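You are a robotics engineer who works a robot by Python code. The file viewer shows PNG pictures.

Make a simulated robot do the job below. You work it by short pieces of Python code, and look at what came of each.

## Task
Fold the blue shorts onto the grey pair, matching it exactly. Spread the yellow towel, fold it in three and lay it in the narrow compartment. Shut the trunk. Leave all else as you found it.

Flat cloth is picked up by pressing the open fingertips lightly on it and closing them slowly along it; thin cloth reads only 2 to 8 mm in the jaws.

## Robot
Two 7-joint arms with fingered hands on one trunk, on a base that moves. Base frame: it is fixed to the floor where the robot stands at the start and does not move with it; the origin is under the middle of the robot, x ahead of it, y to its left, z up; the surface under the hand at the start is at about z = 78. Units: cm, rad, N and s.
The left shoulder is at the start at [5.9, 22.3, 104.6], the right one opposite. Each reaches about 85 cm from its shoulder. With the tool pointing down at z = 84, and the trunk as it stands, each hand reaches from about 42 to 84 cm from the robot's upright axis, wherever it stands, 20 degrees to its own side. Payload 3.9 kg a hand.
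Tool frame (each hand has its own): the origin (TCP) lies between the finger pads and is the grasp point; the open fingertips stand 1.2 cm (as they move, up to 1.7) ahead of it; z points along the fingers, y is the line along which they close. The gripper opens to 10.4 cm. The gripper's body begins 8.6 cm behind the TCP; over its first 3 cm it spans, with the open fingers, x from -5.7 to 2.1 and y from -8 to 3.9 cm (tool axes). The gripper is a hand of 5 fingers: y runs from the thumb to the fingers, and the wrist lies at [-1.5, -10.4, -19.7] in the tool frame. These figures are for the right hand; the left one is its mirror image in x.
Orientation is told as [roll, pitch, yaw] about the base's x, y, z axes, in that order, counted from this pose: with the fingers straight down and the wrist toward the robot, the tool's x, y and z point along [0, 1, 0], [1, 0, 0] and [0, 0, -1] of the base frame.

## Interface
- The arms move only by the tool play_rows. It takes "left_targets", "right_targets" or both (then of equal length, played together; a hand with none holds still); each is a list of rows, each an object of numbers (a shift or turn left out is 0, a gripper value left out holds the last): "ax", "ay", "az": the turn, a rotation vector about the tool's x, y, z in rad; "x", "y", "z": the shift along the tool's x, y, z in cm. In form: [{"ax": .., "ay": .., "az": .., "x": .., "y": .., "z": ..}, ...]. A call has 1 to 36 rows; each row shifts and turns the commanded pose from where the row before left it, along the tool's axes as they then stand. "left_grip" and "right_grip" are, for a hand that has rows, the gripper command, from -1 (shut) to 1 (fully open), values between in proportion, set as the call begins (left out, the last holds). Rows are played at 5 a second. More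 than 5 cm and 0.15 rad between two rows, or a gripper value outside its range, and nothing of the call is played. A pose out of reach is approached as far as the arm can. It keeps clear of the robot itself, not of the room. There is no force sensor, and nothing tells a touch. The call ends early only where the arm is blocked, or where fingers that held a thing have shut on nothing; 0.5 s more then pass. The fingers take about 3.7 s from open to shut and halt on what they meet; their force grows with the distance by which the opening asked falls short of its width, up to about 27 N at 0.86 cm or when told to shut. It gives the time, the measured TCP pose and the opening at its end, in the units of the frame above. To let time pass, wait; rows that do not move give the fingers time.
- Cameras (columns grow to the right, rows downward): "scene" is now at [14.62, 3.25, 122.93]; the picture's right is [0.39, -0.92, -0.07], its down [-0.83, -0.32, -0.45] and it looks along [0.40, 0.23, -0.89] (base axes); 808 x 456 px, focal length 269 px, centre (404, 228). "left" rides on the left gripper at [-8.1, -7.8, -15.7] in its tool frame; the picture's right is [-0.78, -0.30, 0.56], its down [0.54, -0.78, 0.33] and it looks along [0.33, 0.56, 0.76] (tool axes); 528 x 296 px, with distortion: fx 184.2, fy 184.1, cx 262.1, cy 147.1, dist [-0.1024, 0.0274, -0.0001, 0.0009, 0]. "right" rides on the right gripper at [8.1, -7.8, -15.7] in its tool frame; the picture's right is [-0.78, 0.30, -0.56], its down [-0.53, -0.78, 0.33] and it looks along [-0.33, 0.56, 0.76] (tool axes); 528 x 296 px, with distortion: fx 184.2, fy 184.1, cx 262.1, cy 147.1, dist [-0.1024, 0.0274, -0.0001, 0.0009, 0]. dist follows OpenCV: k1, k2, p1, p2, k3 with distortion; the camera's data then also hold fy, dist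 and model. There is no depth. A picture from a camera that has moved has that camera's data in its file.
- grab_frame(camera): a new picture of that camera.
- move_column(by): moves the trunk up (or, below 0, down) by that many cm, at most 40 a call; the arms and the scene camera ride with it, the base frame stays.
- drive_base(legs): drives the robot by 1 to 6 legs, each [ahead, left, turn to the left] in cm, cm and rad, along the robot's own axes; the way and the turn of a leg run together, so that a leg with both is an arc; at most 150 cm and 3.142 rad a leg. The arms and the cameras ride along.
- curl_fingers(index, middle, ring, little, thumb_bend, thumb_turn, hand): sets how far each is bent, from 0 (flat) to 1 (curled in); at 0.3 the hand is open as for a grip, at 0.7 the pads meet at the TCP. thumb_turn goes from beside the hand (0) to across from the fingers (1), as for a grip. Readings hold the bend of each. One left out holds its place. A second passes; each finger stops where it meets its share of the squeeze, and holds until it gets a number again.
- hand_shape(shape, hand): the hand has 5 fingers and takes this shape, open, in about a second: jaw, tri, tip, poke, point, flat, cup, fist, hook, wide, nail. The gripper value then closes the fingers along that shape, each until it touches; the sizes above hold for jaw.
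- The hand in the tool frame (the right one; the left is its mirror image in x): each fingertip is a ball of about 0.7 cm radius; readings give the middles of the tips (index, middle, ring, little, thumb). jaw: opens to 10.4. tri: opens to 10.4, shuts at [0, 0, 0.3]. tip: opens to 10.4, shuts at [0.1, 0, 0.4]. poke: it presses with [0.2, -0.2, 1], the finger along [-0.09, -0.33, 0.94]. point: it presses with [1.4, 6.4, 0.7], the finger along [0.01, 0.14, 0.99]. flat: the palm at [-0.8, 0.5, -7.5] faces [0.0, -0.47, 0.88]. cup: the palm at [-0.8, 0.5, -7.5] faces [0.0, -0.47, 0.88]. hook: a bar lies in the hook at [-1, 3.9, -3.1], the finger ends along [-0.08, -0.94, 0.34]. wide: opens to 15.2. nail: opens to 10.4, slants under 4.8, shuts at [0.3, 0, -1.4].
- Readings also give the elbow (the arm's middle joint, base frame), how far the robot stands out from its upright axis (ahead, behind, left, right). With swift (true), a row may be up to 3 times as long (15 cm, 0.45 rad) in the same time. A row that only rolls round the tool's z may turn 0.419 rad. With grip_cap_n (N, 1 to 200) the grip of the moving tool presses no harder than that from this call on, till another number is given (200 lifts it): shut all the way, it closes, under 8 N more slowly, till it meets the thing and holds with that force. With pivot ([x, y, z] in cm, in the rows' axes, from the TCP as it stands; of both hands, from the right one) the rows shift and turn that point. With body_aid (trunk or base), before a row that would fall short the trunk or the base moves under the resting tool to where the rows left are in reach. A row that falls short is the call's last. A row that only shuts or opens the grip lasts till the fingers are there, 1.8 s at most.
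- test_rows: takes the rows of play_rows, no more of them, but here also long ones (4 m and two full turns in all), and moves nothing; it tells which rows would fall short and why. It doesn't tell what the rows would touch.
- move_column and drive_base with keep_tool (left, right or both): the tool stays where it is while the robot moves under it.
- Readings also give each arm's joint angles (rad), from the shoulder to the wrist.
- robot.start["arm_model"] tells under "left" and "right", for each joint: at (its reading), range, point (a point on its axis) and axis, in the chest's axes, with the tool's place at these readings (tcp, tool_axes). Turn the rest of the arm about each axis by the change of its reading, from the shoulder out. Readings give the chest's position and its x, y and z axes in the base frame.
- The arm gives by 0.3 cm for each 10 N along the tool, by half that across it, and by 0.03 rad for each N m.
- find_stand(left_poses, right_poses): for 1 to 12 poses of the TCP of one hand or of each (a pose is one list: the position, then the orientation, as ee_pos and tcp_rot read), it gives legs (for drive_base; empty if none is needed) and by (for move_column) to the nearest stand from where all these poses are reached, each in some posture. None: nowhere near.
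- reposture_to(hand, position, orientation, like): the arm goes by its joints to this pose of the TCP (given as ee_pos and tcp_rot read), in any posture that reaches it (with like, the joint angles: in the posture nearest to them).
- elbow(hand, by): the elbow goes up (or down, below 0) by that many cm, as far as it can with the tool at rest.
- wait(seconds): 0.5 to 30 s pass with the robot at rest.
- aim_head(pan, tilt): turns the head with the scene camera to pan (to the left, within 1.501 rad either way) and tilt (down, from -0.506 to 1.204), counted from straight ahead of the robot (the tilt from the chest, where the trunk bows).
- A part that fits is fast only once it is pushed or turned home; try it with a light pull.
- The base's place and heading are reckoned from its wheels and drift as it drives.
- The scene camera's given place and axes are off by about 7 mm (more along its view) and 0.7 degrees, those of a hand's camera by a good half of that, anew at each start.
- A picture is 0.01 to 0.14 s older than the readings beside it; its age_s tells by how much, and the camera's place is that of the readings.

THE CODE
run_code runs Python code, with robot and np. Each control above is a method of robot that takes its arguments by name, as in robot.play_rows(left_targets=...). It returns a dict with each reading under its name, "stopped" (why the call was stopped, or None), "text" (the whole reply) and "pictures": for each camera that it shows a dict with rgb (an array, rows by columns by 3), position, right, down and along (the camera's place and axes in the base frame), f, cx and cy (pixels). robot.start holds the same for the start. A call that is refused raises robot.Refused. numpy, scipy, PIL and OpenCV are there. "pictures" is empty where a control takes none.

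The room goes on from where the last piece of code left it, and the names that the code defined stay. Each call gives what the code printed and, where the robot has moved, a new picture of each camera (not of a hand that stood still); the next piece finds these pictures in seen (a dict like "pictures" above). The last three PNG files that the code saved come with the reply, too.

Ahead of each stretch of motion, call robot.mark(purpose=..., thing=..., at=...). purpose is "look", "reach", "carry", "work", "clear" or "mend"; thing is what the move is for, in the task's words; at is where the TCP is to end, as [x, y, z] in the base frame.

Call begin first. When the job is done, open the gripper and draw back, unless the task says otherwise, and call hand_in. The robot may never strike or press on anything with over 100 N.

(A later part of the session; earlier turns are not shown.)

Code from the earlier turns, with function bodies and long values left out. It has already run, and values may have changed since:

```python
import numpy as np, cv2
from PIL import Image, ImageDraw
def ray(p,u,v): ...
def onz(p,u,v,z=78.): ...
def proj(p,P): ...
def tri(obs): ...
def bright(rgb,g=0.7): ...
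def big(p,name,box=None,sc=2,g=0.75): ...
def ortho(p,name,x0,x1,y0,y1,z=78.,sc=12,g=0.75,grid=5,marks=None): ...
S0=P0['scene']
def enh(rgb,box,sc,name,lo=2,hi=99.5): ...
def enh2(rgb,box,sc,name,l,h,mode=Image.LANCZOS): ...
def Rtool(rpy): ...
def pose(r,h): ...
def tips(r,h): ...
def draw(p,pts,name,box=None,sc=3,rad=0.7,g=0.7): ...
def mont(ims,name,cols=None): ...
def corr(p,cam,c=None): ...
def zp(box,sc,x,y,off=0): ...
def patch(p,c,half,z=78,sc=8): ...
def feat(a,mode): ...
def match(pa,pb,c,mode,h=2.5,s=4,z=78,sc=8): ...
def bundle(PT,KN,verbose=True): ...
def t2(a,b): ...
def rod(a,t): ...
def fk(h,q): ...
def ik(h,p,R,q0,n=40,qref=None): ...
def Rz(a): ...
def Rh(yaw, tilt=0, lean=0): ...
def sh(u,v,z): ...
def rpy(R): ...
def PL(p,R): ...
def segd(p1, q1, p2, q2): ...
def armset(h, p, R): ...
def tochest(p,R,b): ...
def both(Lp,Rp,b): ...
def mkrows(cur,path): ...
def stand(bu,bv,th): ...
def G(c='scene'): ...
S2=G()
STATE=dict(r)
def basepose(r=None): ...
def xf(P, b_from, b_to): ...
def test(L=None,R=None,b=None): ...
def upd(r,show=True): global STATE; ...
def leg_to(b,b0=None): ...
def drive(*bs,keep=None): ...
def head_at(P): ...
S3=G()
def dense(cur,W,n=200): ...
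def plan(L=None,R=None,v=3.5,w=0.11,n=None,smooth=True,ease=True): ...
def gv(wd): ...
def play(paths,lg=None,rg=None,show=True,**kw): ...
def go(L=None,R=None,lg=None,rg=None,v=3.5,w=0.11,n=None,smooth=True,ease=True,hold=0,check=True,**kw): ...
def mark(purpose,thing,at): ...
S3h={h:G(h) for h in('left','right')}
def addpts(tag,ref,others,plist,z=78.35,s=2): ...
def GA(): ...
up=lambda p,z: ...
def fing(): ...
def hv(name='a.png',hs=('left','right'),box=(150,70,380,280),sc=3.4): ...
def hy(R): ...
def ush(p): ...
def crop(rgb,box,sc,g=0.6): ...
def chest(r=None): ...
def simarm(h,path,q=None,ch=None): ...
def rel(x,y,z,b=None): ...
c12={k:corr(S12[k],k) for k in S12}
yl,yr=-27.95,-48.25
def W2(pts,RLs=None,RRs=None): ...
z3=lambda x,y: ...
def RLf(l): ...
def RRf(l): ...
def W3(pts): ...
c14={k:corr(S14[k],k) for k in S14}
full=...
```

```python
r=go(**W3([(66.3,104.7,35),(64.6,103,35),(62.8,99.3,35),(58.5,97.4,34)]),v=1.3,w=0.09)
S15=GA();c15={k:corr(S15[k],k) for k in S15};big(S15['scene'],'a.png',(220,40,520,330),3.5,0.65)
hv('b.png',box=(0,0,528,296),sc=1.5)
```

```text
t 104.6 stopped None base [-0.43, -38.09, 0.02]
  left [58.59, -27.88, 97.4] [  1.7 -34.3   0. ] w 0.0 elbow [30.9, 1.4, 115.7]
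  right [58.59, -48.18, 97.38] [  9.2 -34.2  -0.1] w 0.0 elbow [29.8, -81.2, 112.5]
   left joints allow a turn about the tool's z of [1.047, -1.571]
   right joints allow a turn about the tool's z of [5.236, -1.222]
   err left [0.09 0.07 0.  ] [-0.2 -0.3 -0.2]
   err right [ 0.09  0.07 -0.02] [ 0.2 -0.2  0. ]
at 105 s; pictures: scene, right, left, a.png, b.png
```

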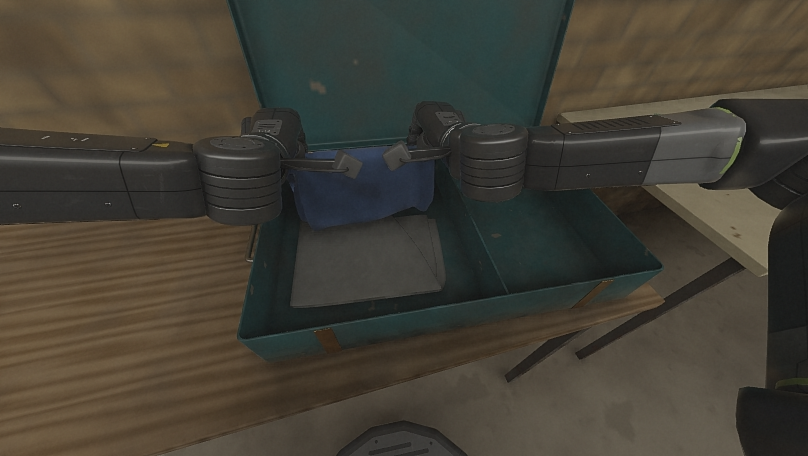

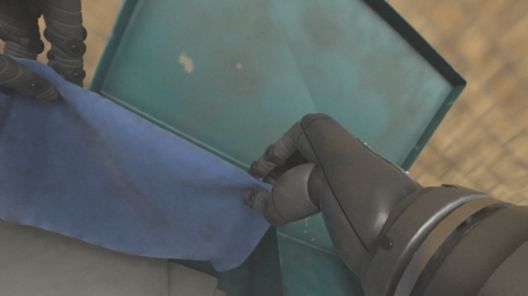

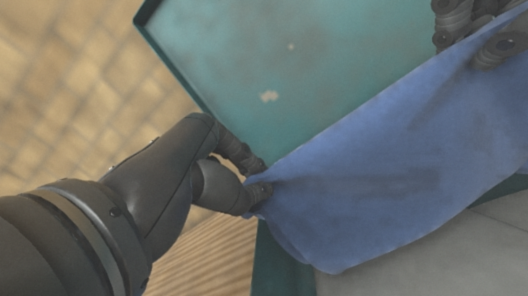

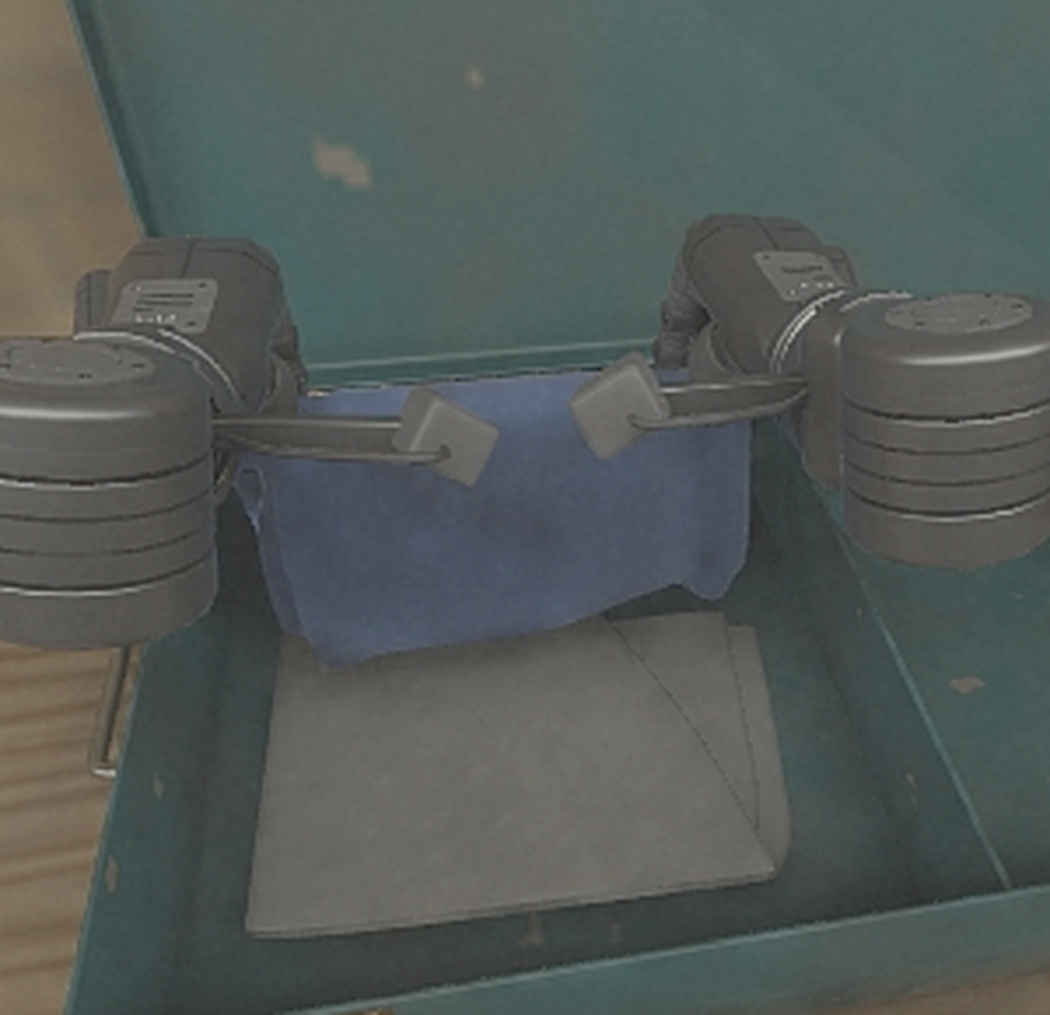

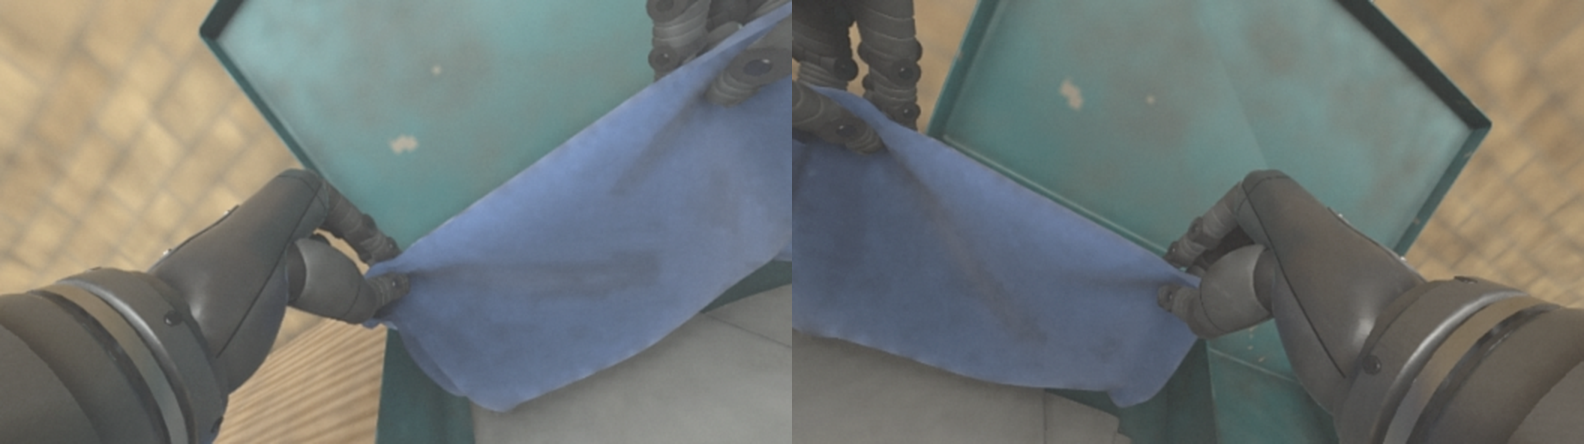

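```python
r=go(**W3([(55,95.3,32),(50,90.8,26),(45,85.7,17),(42.3,82.8,11)]),v=1.4,w=0.09)
S16=GA();c16={k:corr(S16[k],k) for k in S16}
GOUT=np.array([(39.7,-23.2),(66,-23.2),(65.5,-30),(65.9,-42),(61.5,-42.5),(58.5,-44.4),(58.5,-52),(56.9,-52),(56.8,-53.7),(42.5,-52.5),(40,-51.8),(38.8,-50.6),(38.7,-30),(39.7,-23.2)])
def over(p,name,z=80.3,g=0.7,off=(0,0),x0=30,x1=75,y0=-62,y1=-15,sc=17):
    im=ortho(p,None,x0,x1,y0,y1,z,sc,g=g);d=ImageDraw.Draw(im)
    d.line([((y1-y-off[1])*sc,(x1-x-off[0])*sc) for x,y in GOUT],fill=(255,60,60),width=1)
    if name: im.save(name)
    return im
mont([over(c16['scene'],None),over(c16['left'],None,g=1)],'a.png')
hv('b.png',box=(0,0,528,296),sc=1.5)
```

```text
t 109.0 stopped None base [-0.43, -38.09, 0.02]
  left [42.36, -27.85, 82.91] [  2.  -11.2  -0.1] w 0.0 elbow [32.7, 1.0, 111.0]
  right [42.41, -48.17, 82.85] [  9.1 -11.2  -0.3] w 0.0 elbow [30.4, -81.7, 108.3]
   left joints allow a turn about the tool's z of [1.222, -1.222]
   right joints allow a turn about the tool's z of [5.061, -1.047]
   err left [0.06 0.1  0.11] [ 0.  -0.2 -0.1]
   err right [0.11 0.08 0.05] [ 0.1 -0.2 -0.3]
at 109 s; pictures: scene, right, left, a.png, b.png
```

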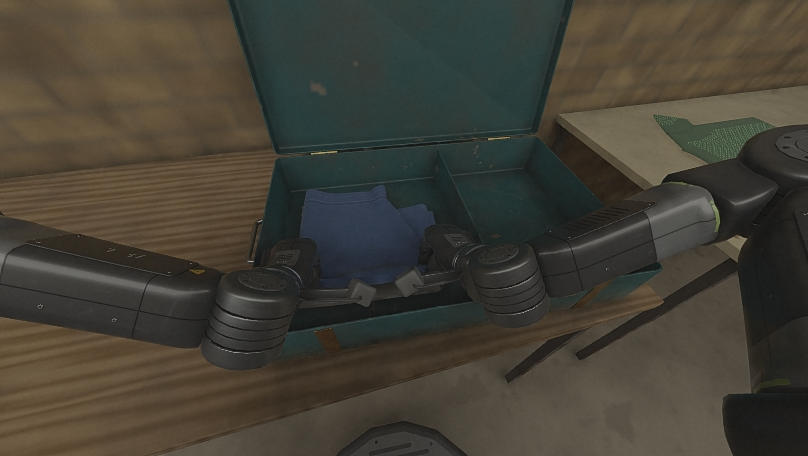

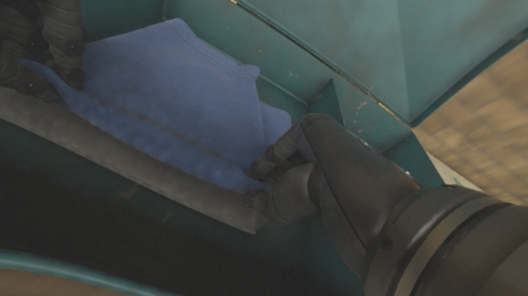

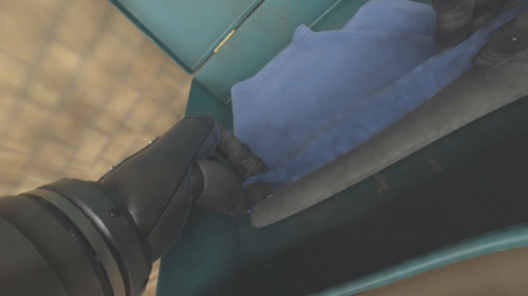

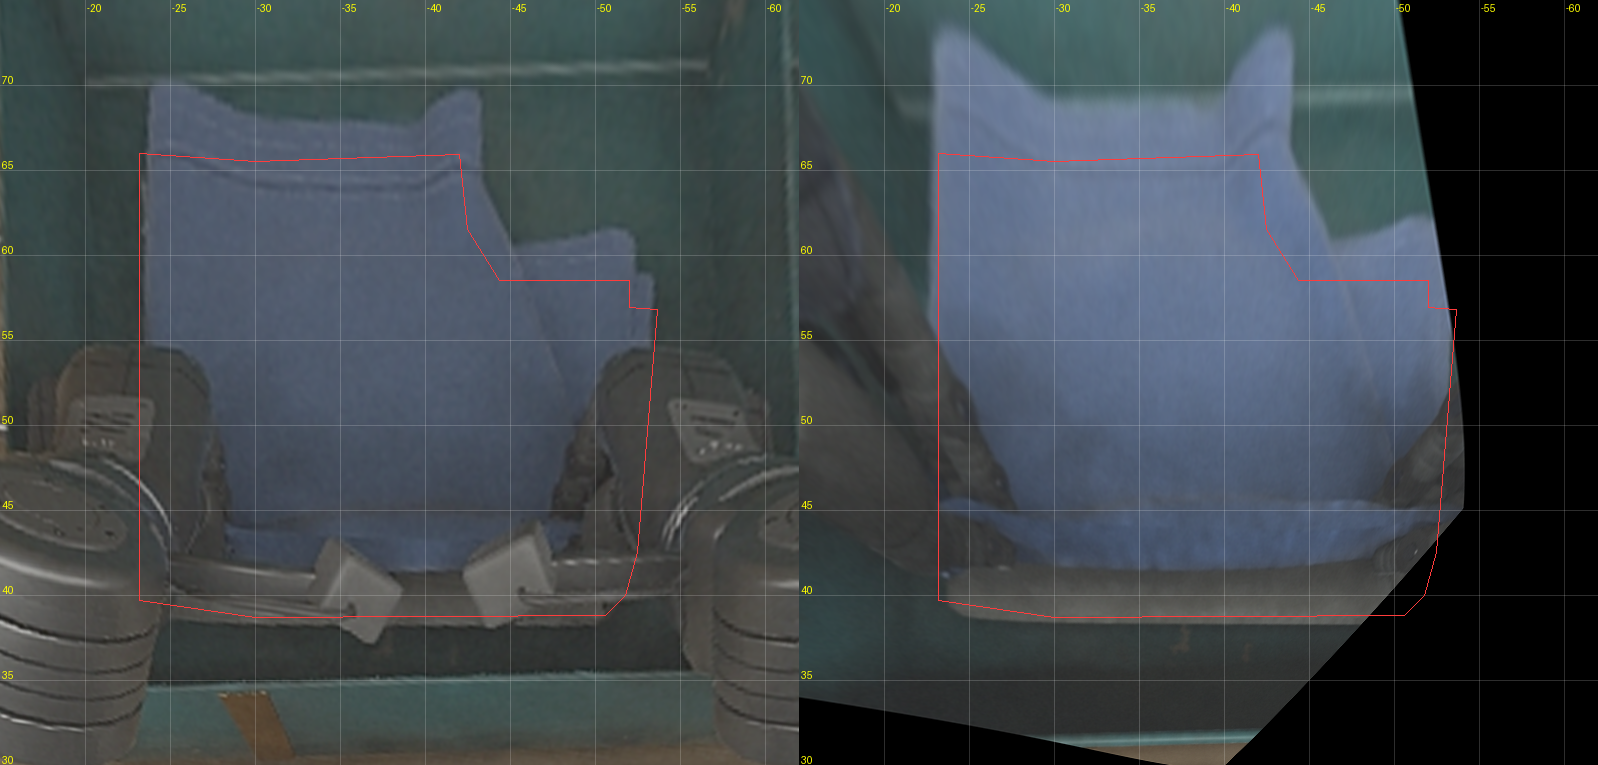

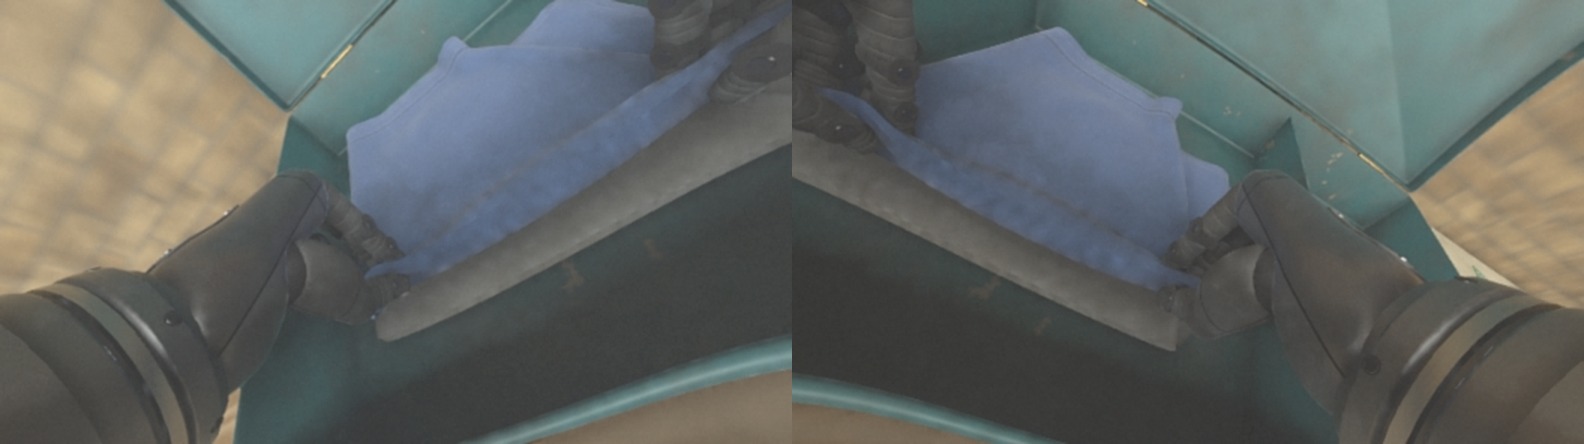

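```python
r=go(**W3([(40.9,82.4,9)]),v=0.6,w=0.09,show=False)
mark('clear','blue shorts',[39.7,yl,82.4])
r=go(**W3([(39.6,82.4,0)]),n=5,lg=2.4,rg=2.4)
fing()
S17=GA();c17={k:corr(S17[k],k) for k in S17}
mont([over(c17['scene'],None,z=81),over(c17['left'],None,g=0.8,z=81)],'a.png')
hv('b.png',box=(0,0,528,296),sc=1.5)
```

```text
t 112.0 stopped None base [-0.44, -38.09, 0.02]
  left [39.72, -27.83, 82.43] [ 2.2 -0.1 -0.1] w 2.26 elbow [32.1, 1.6, 111.8]
  right [39.64, -48.19, 82.4] [ 9.  -0.2  0. ] w 2.02 elbow [29.9, -82.1, 109.3]
   left joints allow a turn about the tool's z of [4.538, -1.222]
   right joints allow a turn about the tool's z of [5.061, -0.873]
   err left [0.12 0.12 0.03] [ 0.2 -0.1 -0.1]
   err right [0.04 0.06 0.  ] [-0.  -0.2 -0. ]
left [0.62, 0.63, 0.63, 0.63, 0.65, 1.0] 
 [[ 41.46 -28.48  82.12]
 [ 41.45 -26.73  82.23]
 [ 41.44 -25.05  82.54]
 [ 39.02 -27.89  82.36]]
right [0.62, 0.61, 0.63, 0.63, 0.64, 1.0] 
 [[ 41.45 -47.56  82.11]
 [ 41.53 -49.26  81.75]
 [ 41.29 -50.98  81.86]
 [ 38.67 -48.07  82.2 ]]
at 112 s; pictures: scene, right, left, a.png, b.png
```

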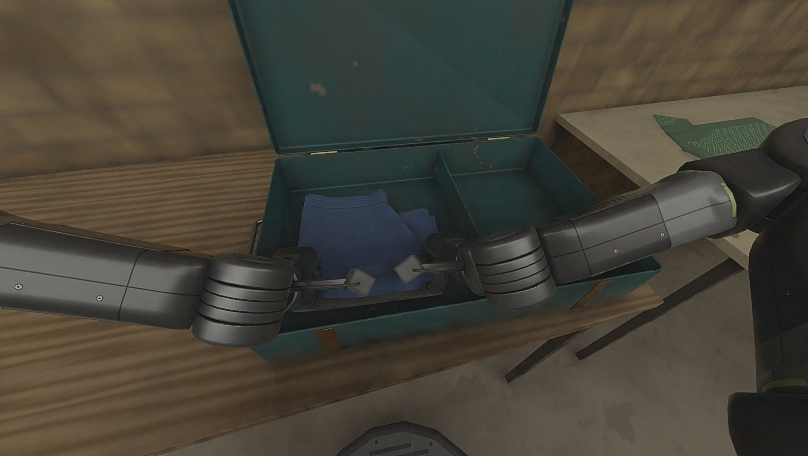

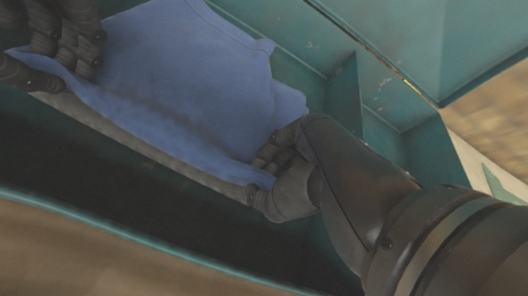

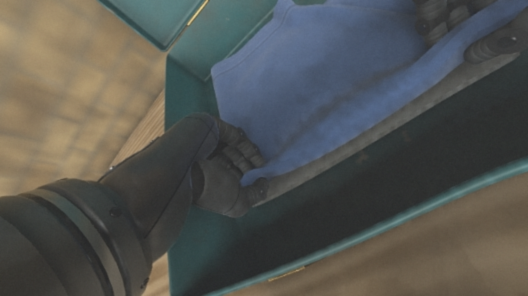

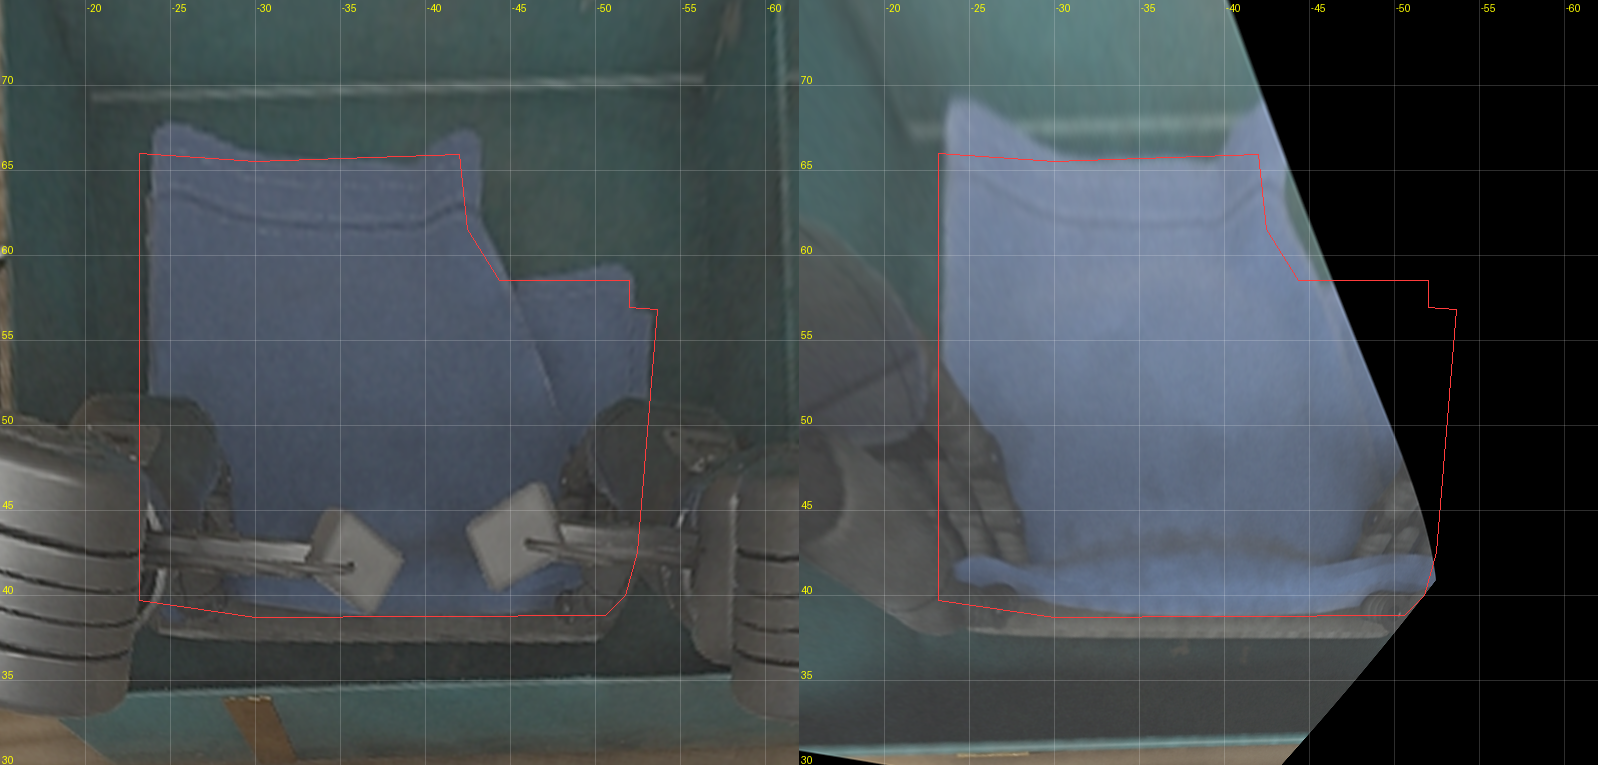

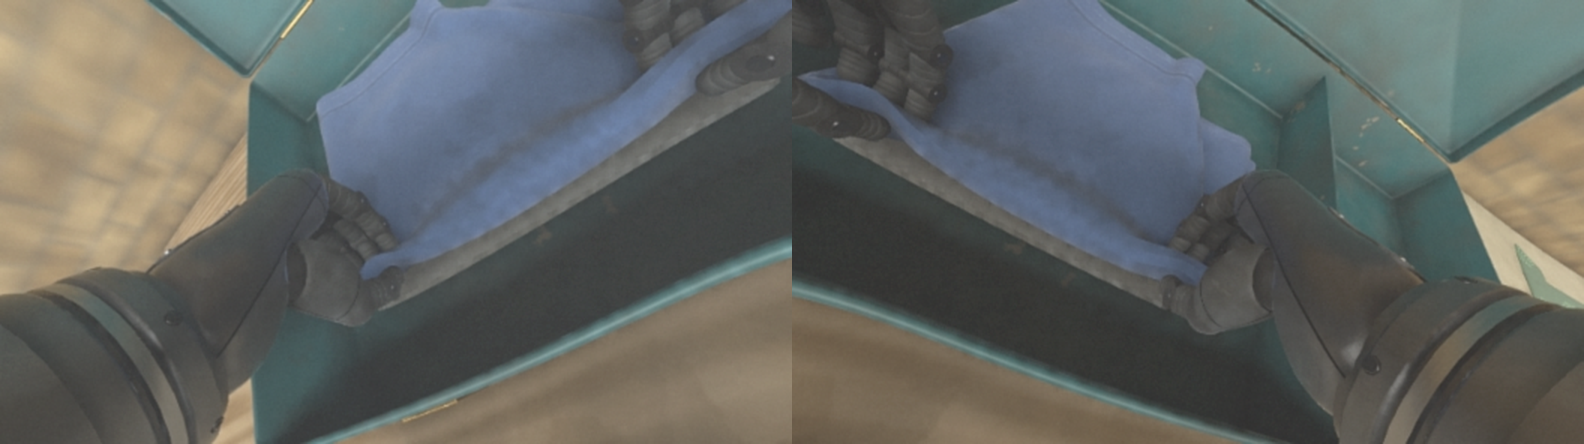

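```python
mark('clear','blue shorts',[45,yl,100])
r=go(**W3([(39.0,82.6,-5)]),n=5,lg=4.2,rg=4.2)
fing()
r=go(L=[(np.array([39.3,yl,86]),RLf(-5)),(np.array([42,yl+1,93]),RLf(-2)),(np.array([47,yl+6,101]),Rh(0))],R=[(np.array([39.3,yr,86]),RRf(-5)),(np.array([42,yr-1,93]),RRf(-2)),(np.array([47,yr-6,101]),Rh(0))],v=2.2)
S18=GA();c18={k:corr(S18[k],k) for k in S18}
mont([over(c18['scene'],None,z=80.7),over(c18['left'],None,g=0.8,z=80.7)],'a.png')
big(S18['scene'],'b.png',(250,150,480,330),5,0.6)
```

```text
t 113.4 stopped None base [-0.43, -38.09, 0.02]
  left [39.11, -27.83, 82.67] [ 1.8  4.8 -0.2] w 4.09 elbow [31.7, 2.1, 112.0]
  right [39.09, -48.21, 82.59] [9.1 4.9 0. ] w 4.15 elbow [29.6, -82.3, 109.8]
   left joints allow a turn about the tool's z of [4.363, -1.396]
   right joints allow a turn about the tool's z of [5.061, -0.873]
   err left [0.11 0.12 0.07] [-0.2 -0.2 -0.2]
   err right [ 0.09  0.04 -0.01] [ 0.1 -0.1 -0. ]
left [0.54, 0.54, 0.54, 0.54, 0.54, 1.0] 
 [[ 41.86 -28.41  82.04]
 [ 41.89 -26.7   82.07]
 [ 41.93 -25.02  82.45]
 [ 36.14 -27.8   82.62]]
right [0.54, 0.54, 0.54, 0.54, 0.55, 1.0] 
 [[ 41.88 -47.54  82.07]
 [ 41.82 -49.21  81.73]
 [ 41.9  -50.93  81.86]
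 [ 36.16 -48.18  82.61]]
t 116.9 stopped None base [-0.44, -38.09, 0.02]
  left [47.05, -21.88, 100.95] [0.2 0.  0.3] w 4.09 elbow [24.8, 7.3, 117.5]
  right [47.07, -54.14, 101.0] [ 0.1 -0.1 -0.2] w 4.15 elbow [25.0, -83.5, 117.7]
   left joints allow a turn about the tool's z of [3.665, -2.443]
   right joints allow a turn about the tool's z of [5.411, -0.873]
   err left [ 0.05  0.07 -0.05] [0.2 0.  0.3]
   err right [0.07 0.11 0.  ] [ 0.1 -0.1 -0.2]
at 117 s; pictures: scene, right, left, a.png, b.png
```

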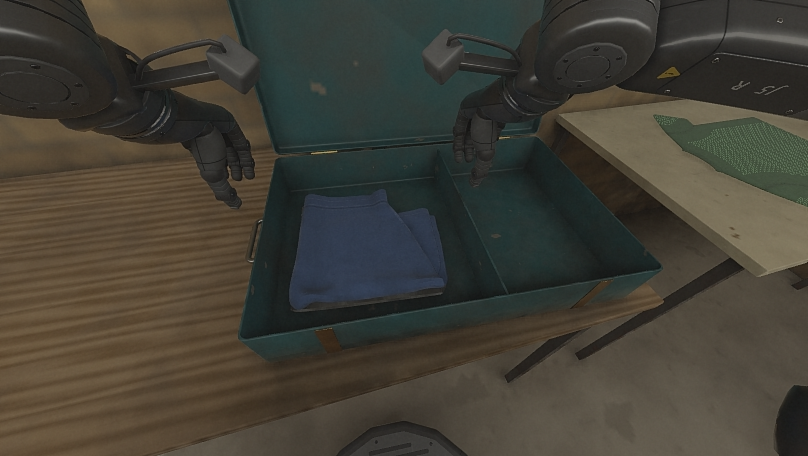

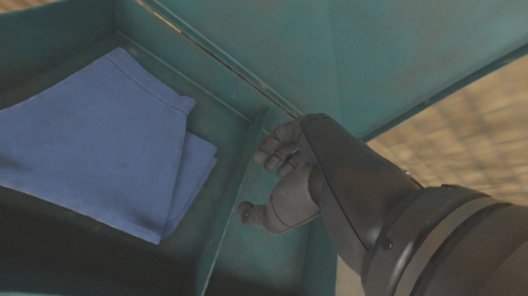

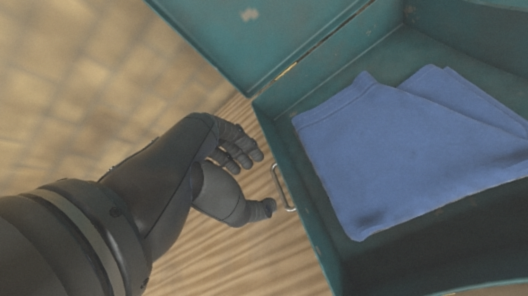

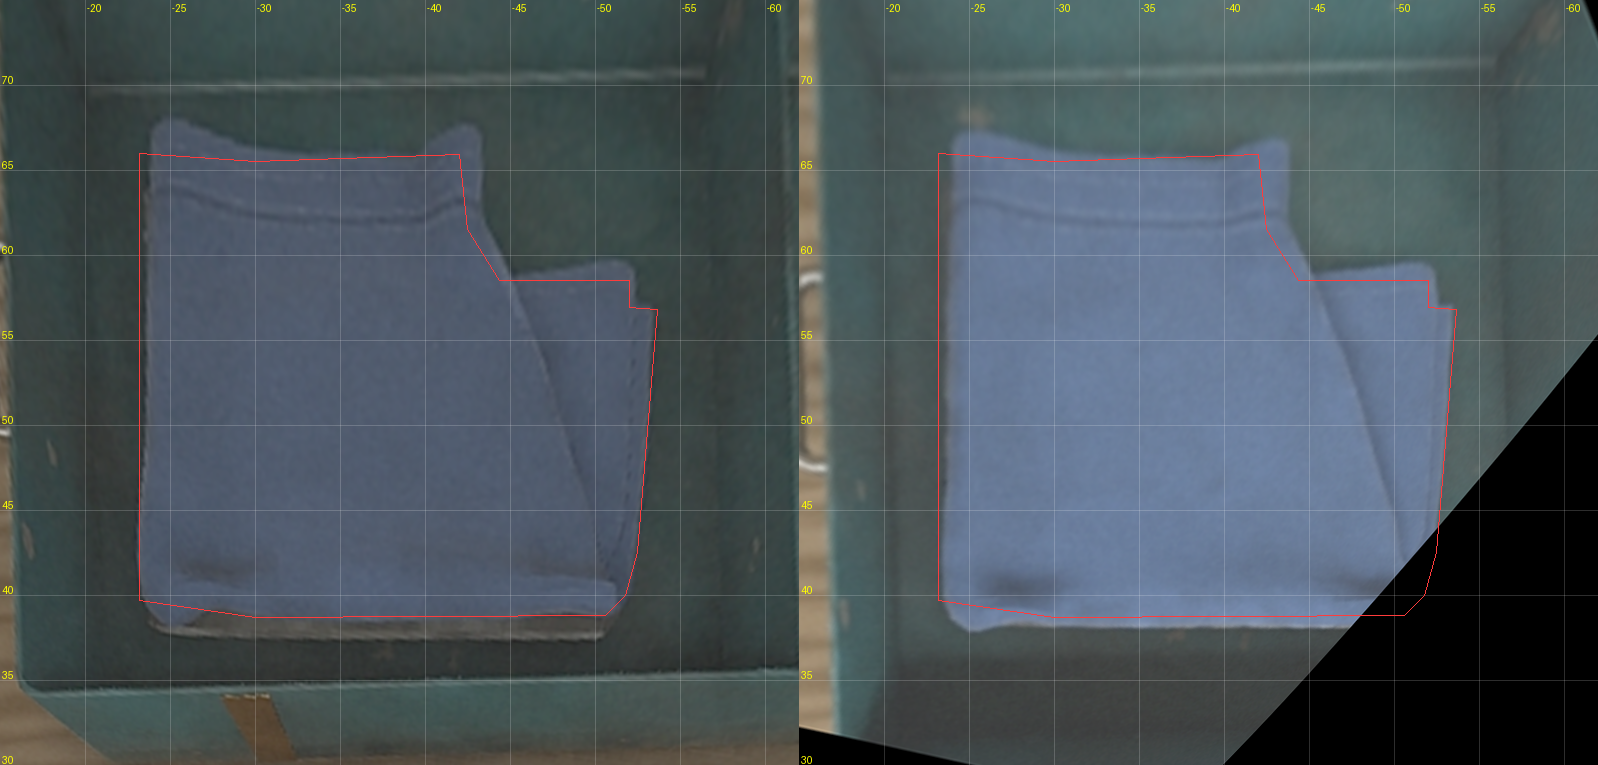

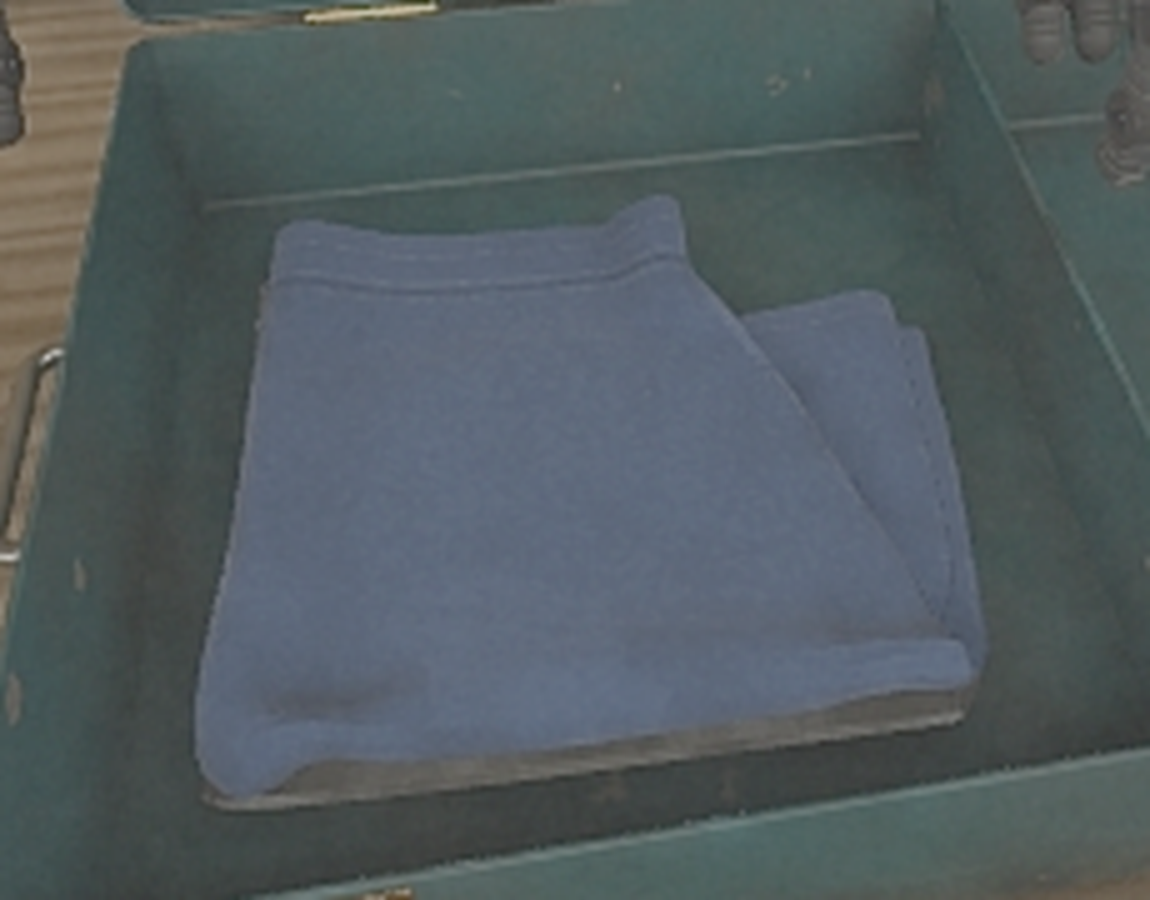

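```python
TRUNK=S18
mark('reach','yellow towel',[48,60,95])
r=drive([-6,48,np.radians(6.8)])
head_at([45,62,78])
T0=GA();t0={k:corr(T0[k],k) for k in T0}
acc=np.mean([G()['rgb'].astype(float) for i in range(6)],0)
t0['scene']['rgb']=acc
ortho(t0['scene'],'a.png',32,66,48,90,79.5,32,grid=2)
uv=proj(t0['left'],[48,68,80])[0];print(uv)
big(T0['left'],'b.png',None,3,1)
```

```text
t 121.7 stopped None base [-5.82, 45.78, 0.112]
  left [40.06, 66.24, 100.98] [0.  0.1 5.5] w 4.09 elbow [15.2, 93.4, 117.5]
  right [42.93, 34.1, 100.98] [ 0.1 -0.1  5. ] w 4.15 elbow [23.7, 2.9, 117.6]
[299.63 167.29]
at 123 s; pictures: scene, right, left, a.png, b.png
```

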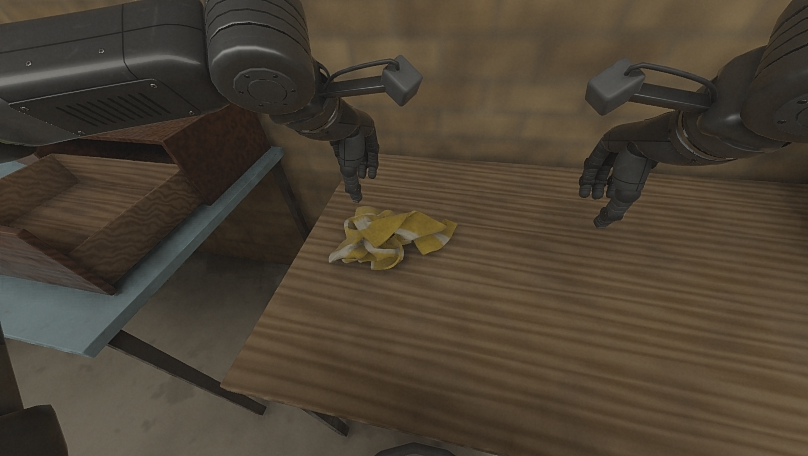

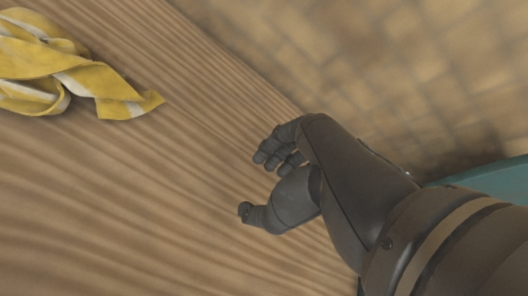

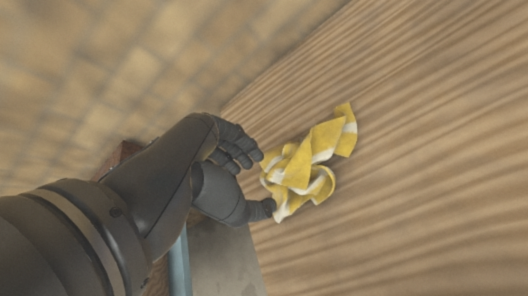

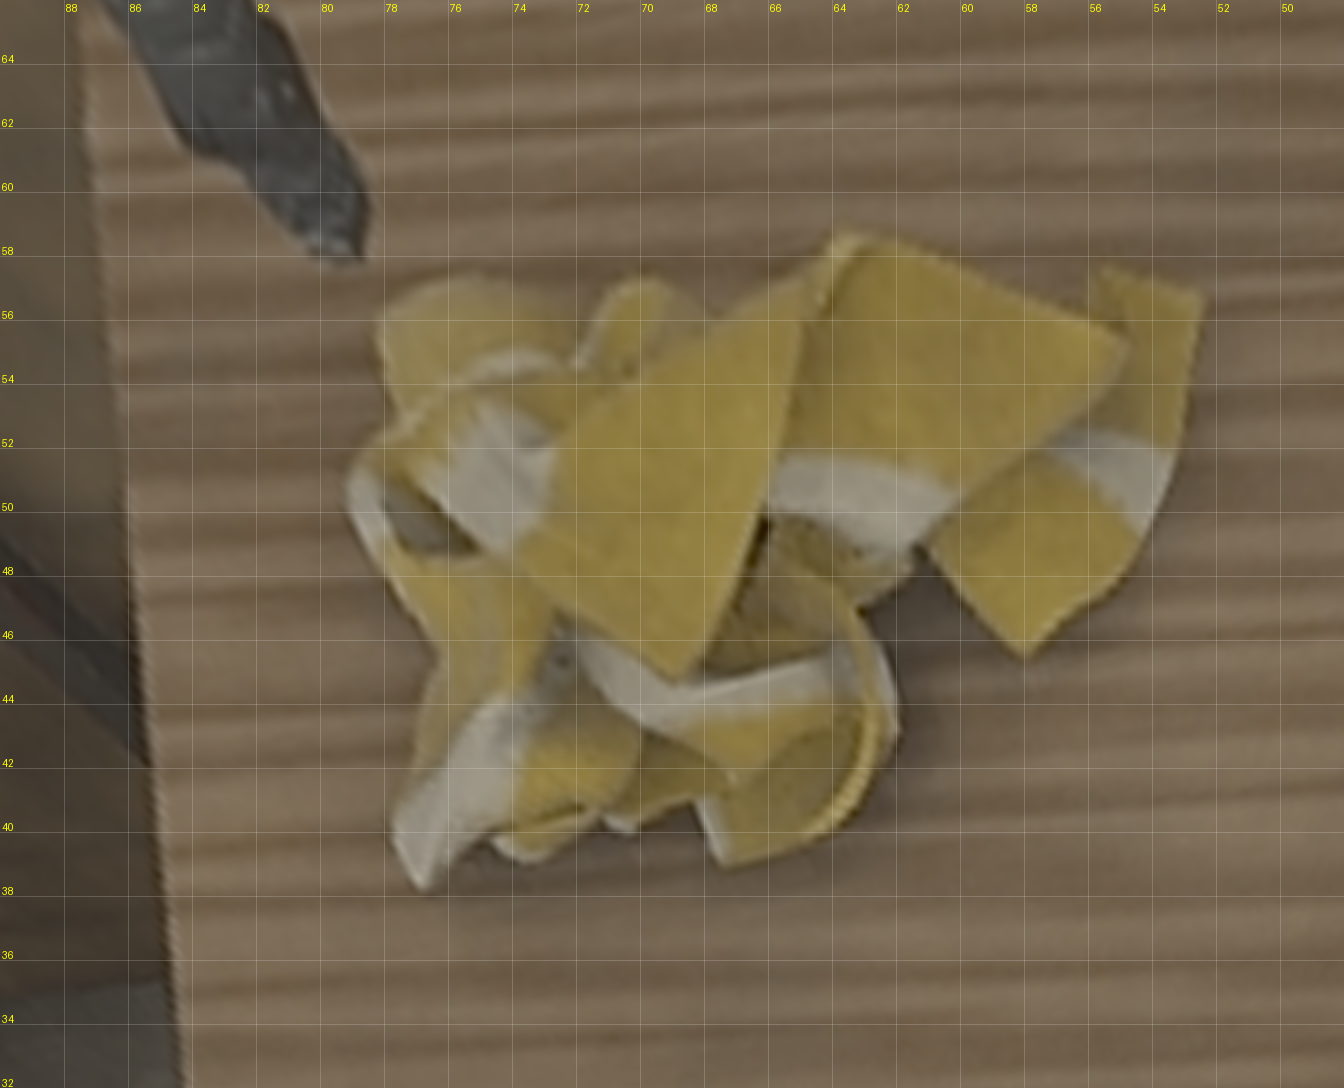

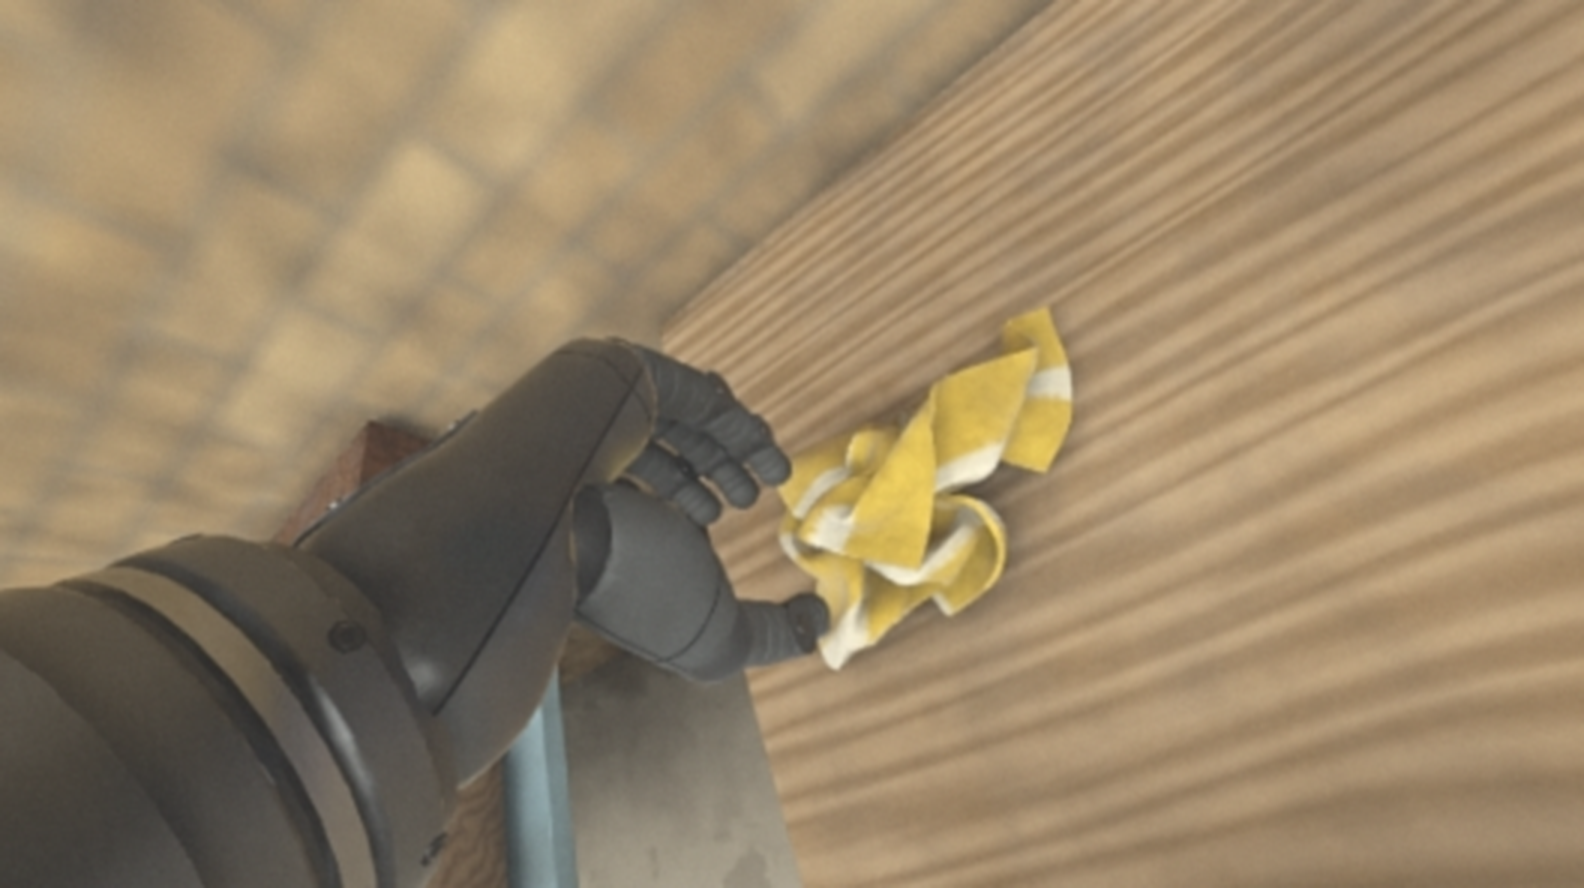

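```python
def around(p,P,half,size=520,g=0.7):
    uv=proj(p,P)[0]; z=(np.array(P)-p['position'])@p['along']; hh=half*p['f']/z
    box=tuple(int(v) for v in(uv[0]-hh,uv[1]-hh*0.8,uv[0]+hh,uv[1]+hh*0.8))
    im=Image.fromarray(bright(np.clip(p['rgb'],0,255),g)).crop(box); return im.resize((size,int(size*0.8)),Image.LANCZOS)
Pc=[48,67,80]
mont([around(t0['scene'],Pc,17,780),around(corr(S3,'scene'),Pc,17,780),around(corr(S2,'scene'),Pc,17,780),around(corr(S0,'scene'),Pc,19,780)],'a.png',2)
mont([around(t0['right'],[48,63,80],22,780,1),around(corr(S3h['left'],'left'),Pc,17,780,1)],'b.png',2)
```

```text
at 123 s; pictures: a.png, b.png
```

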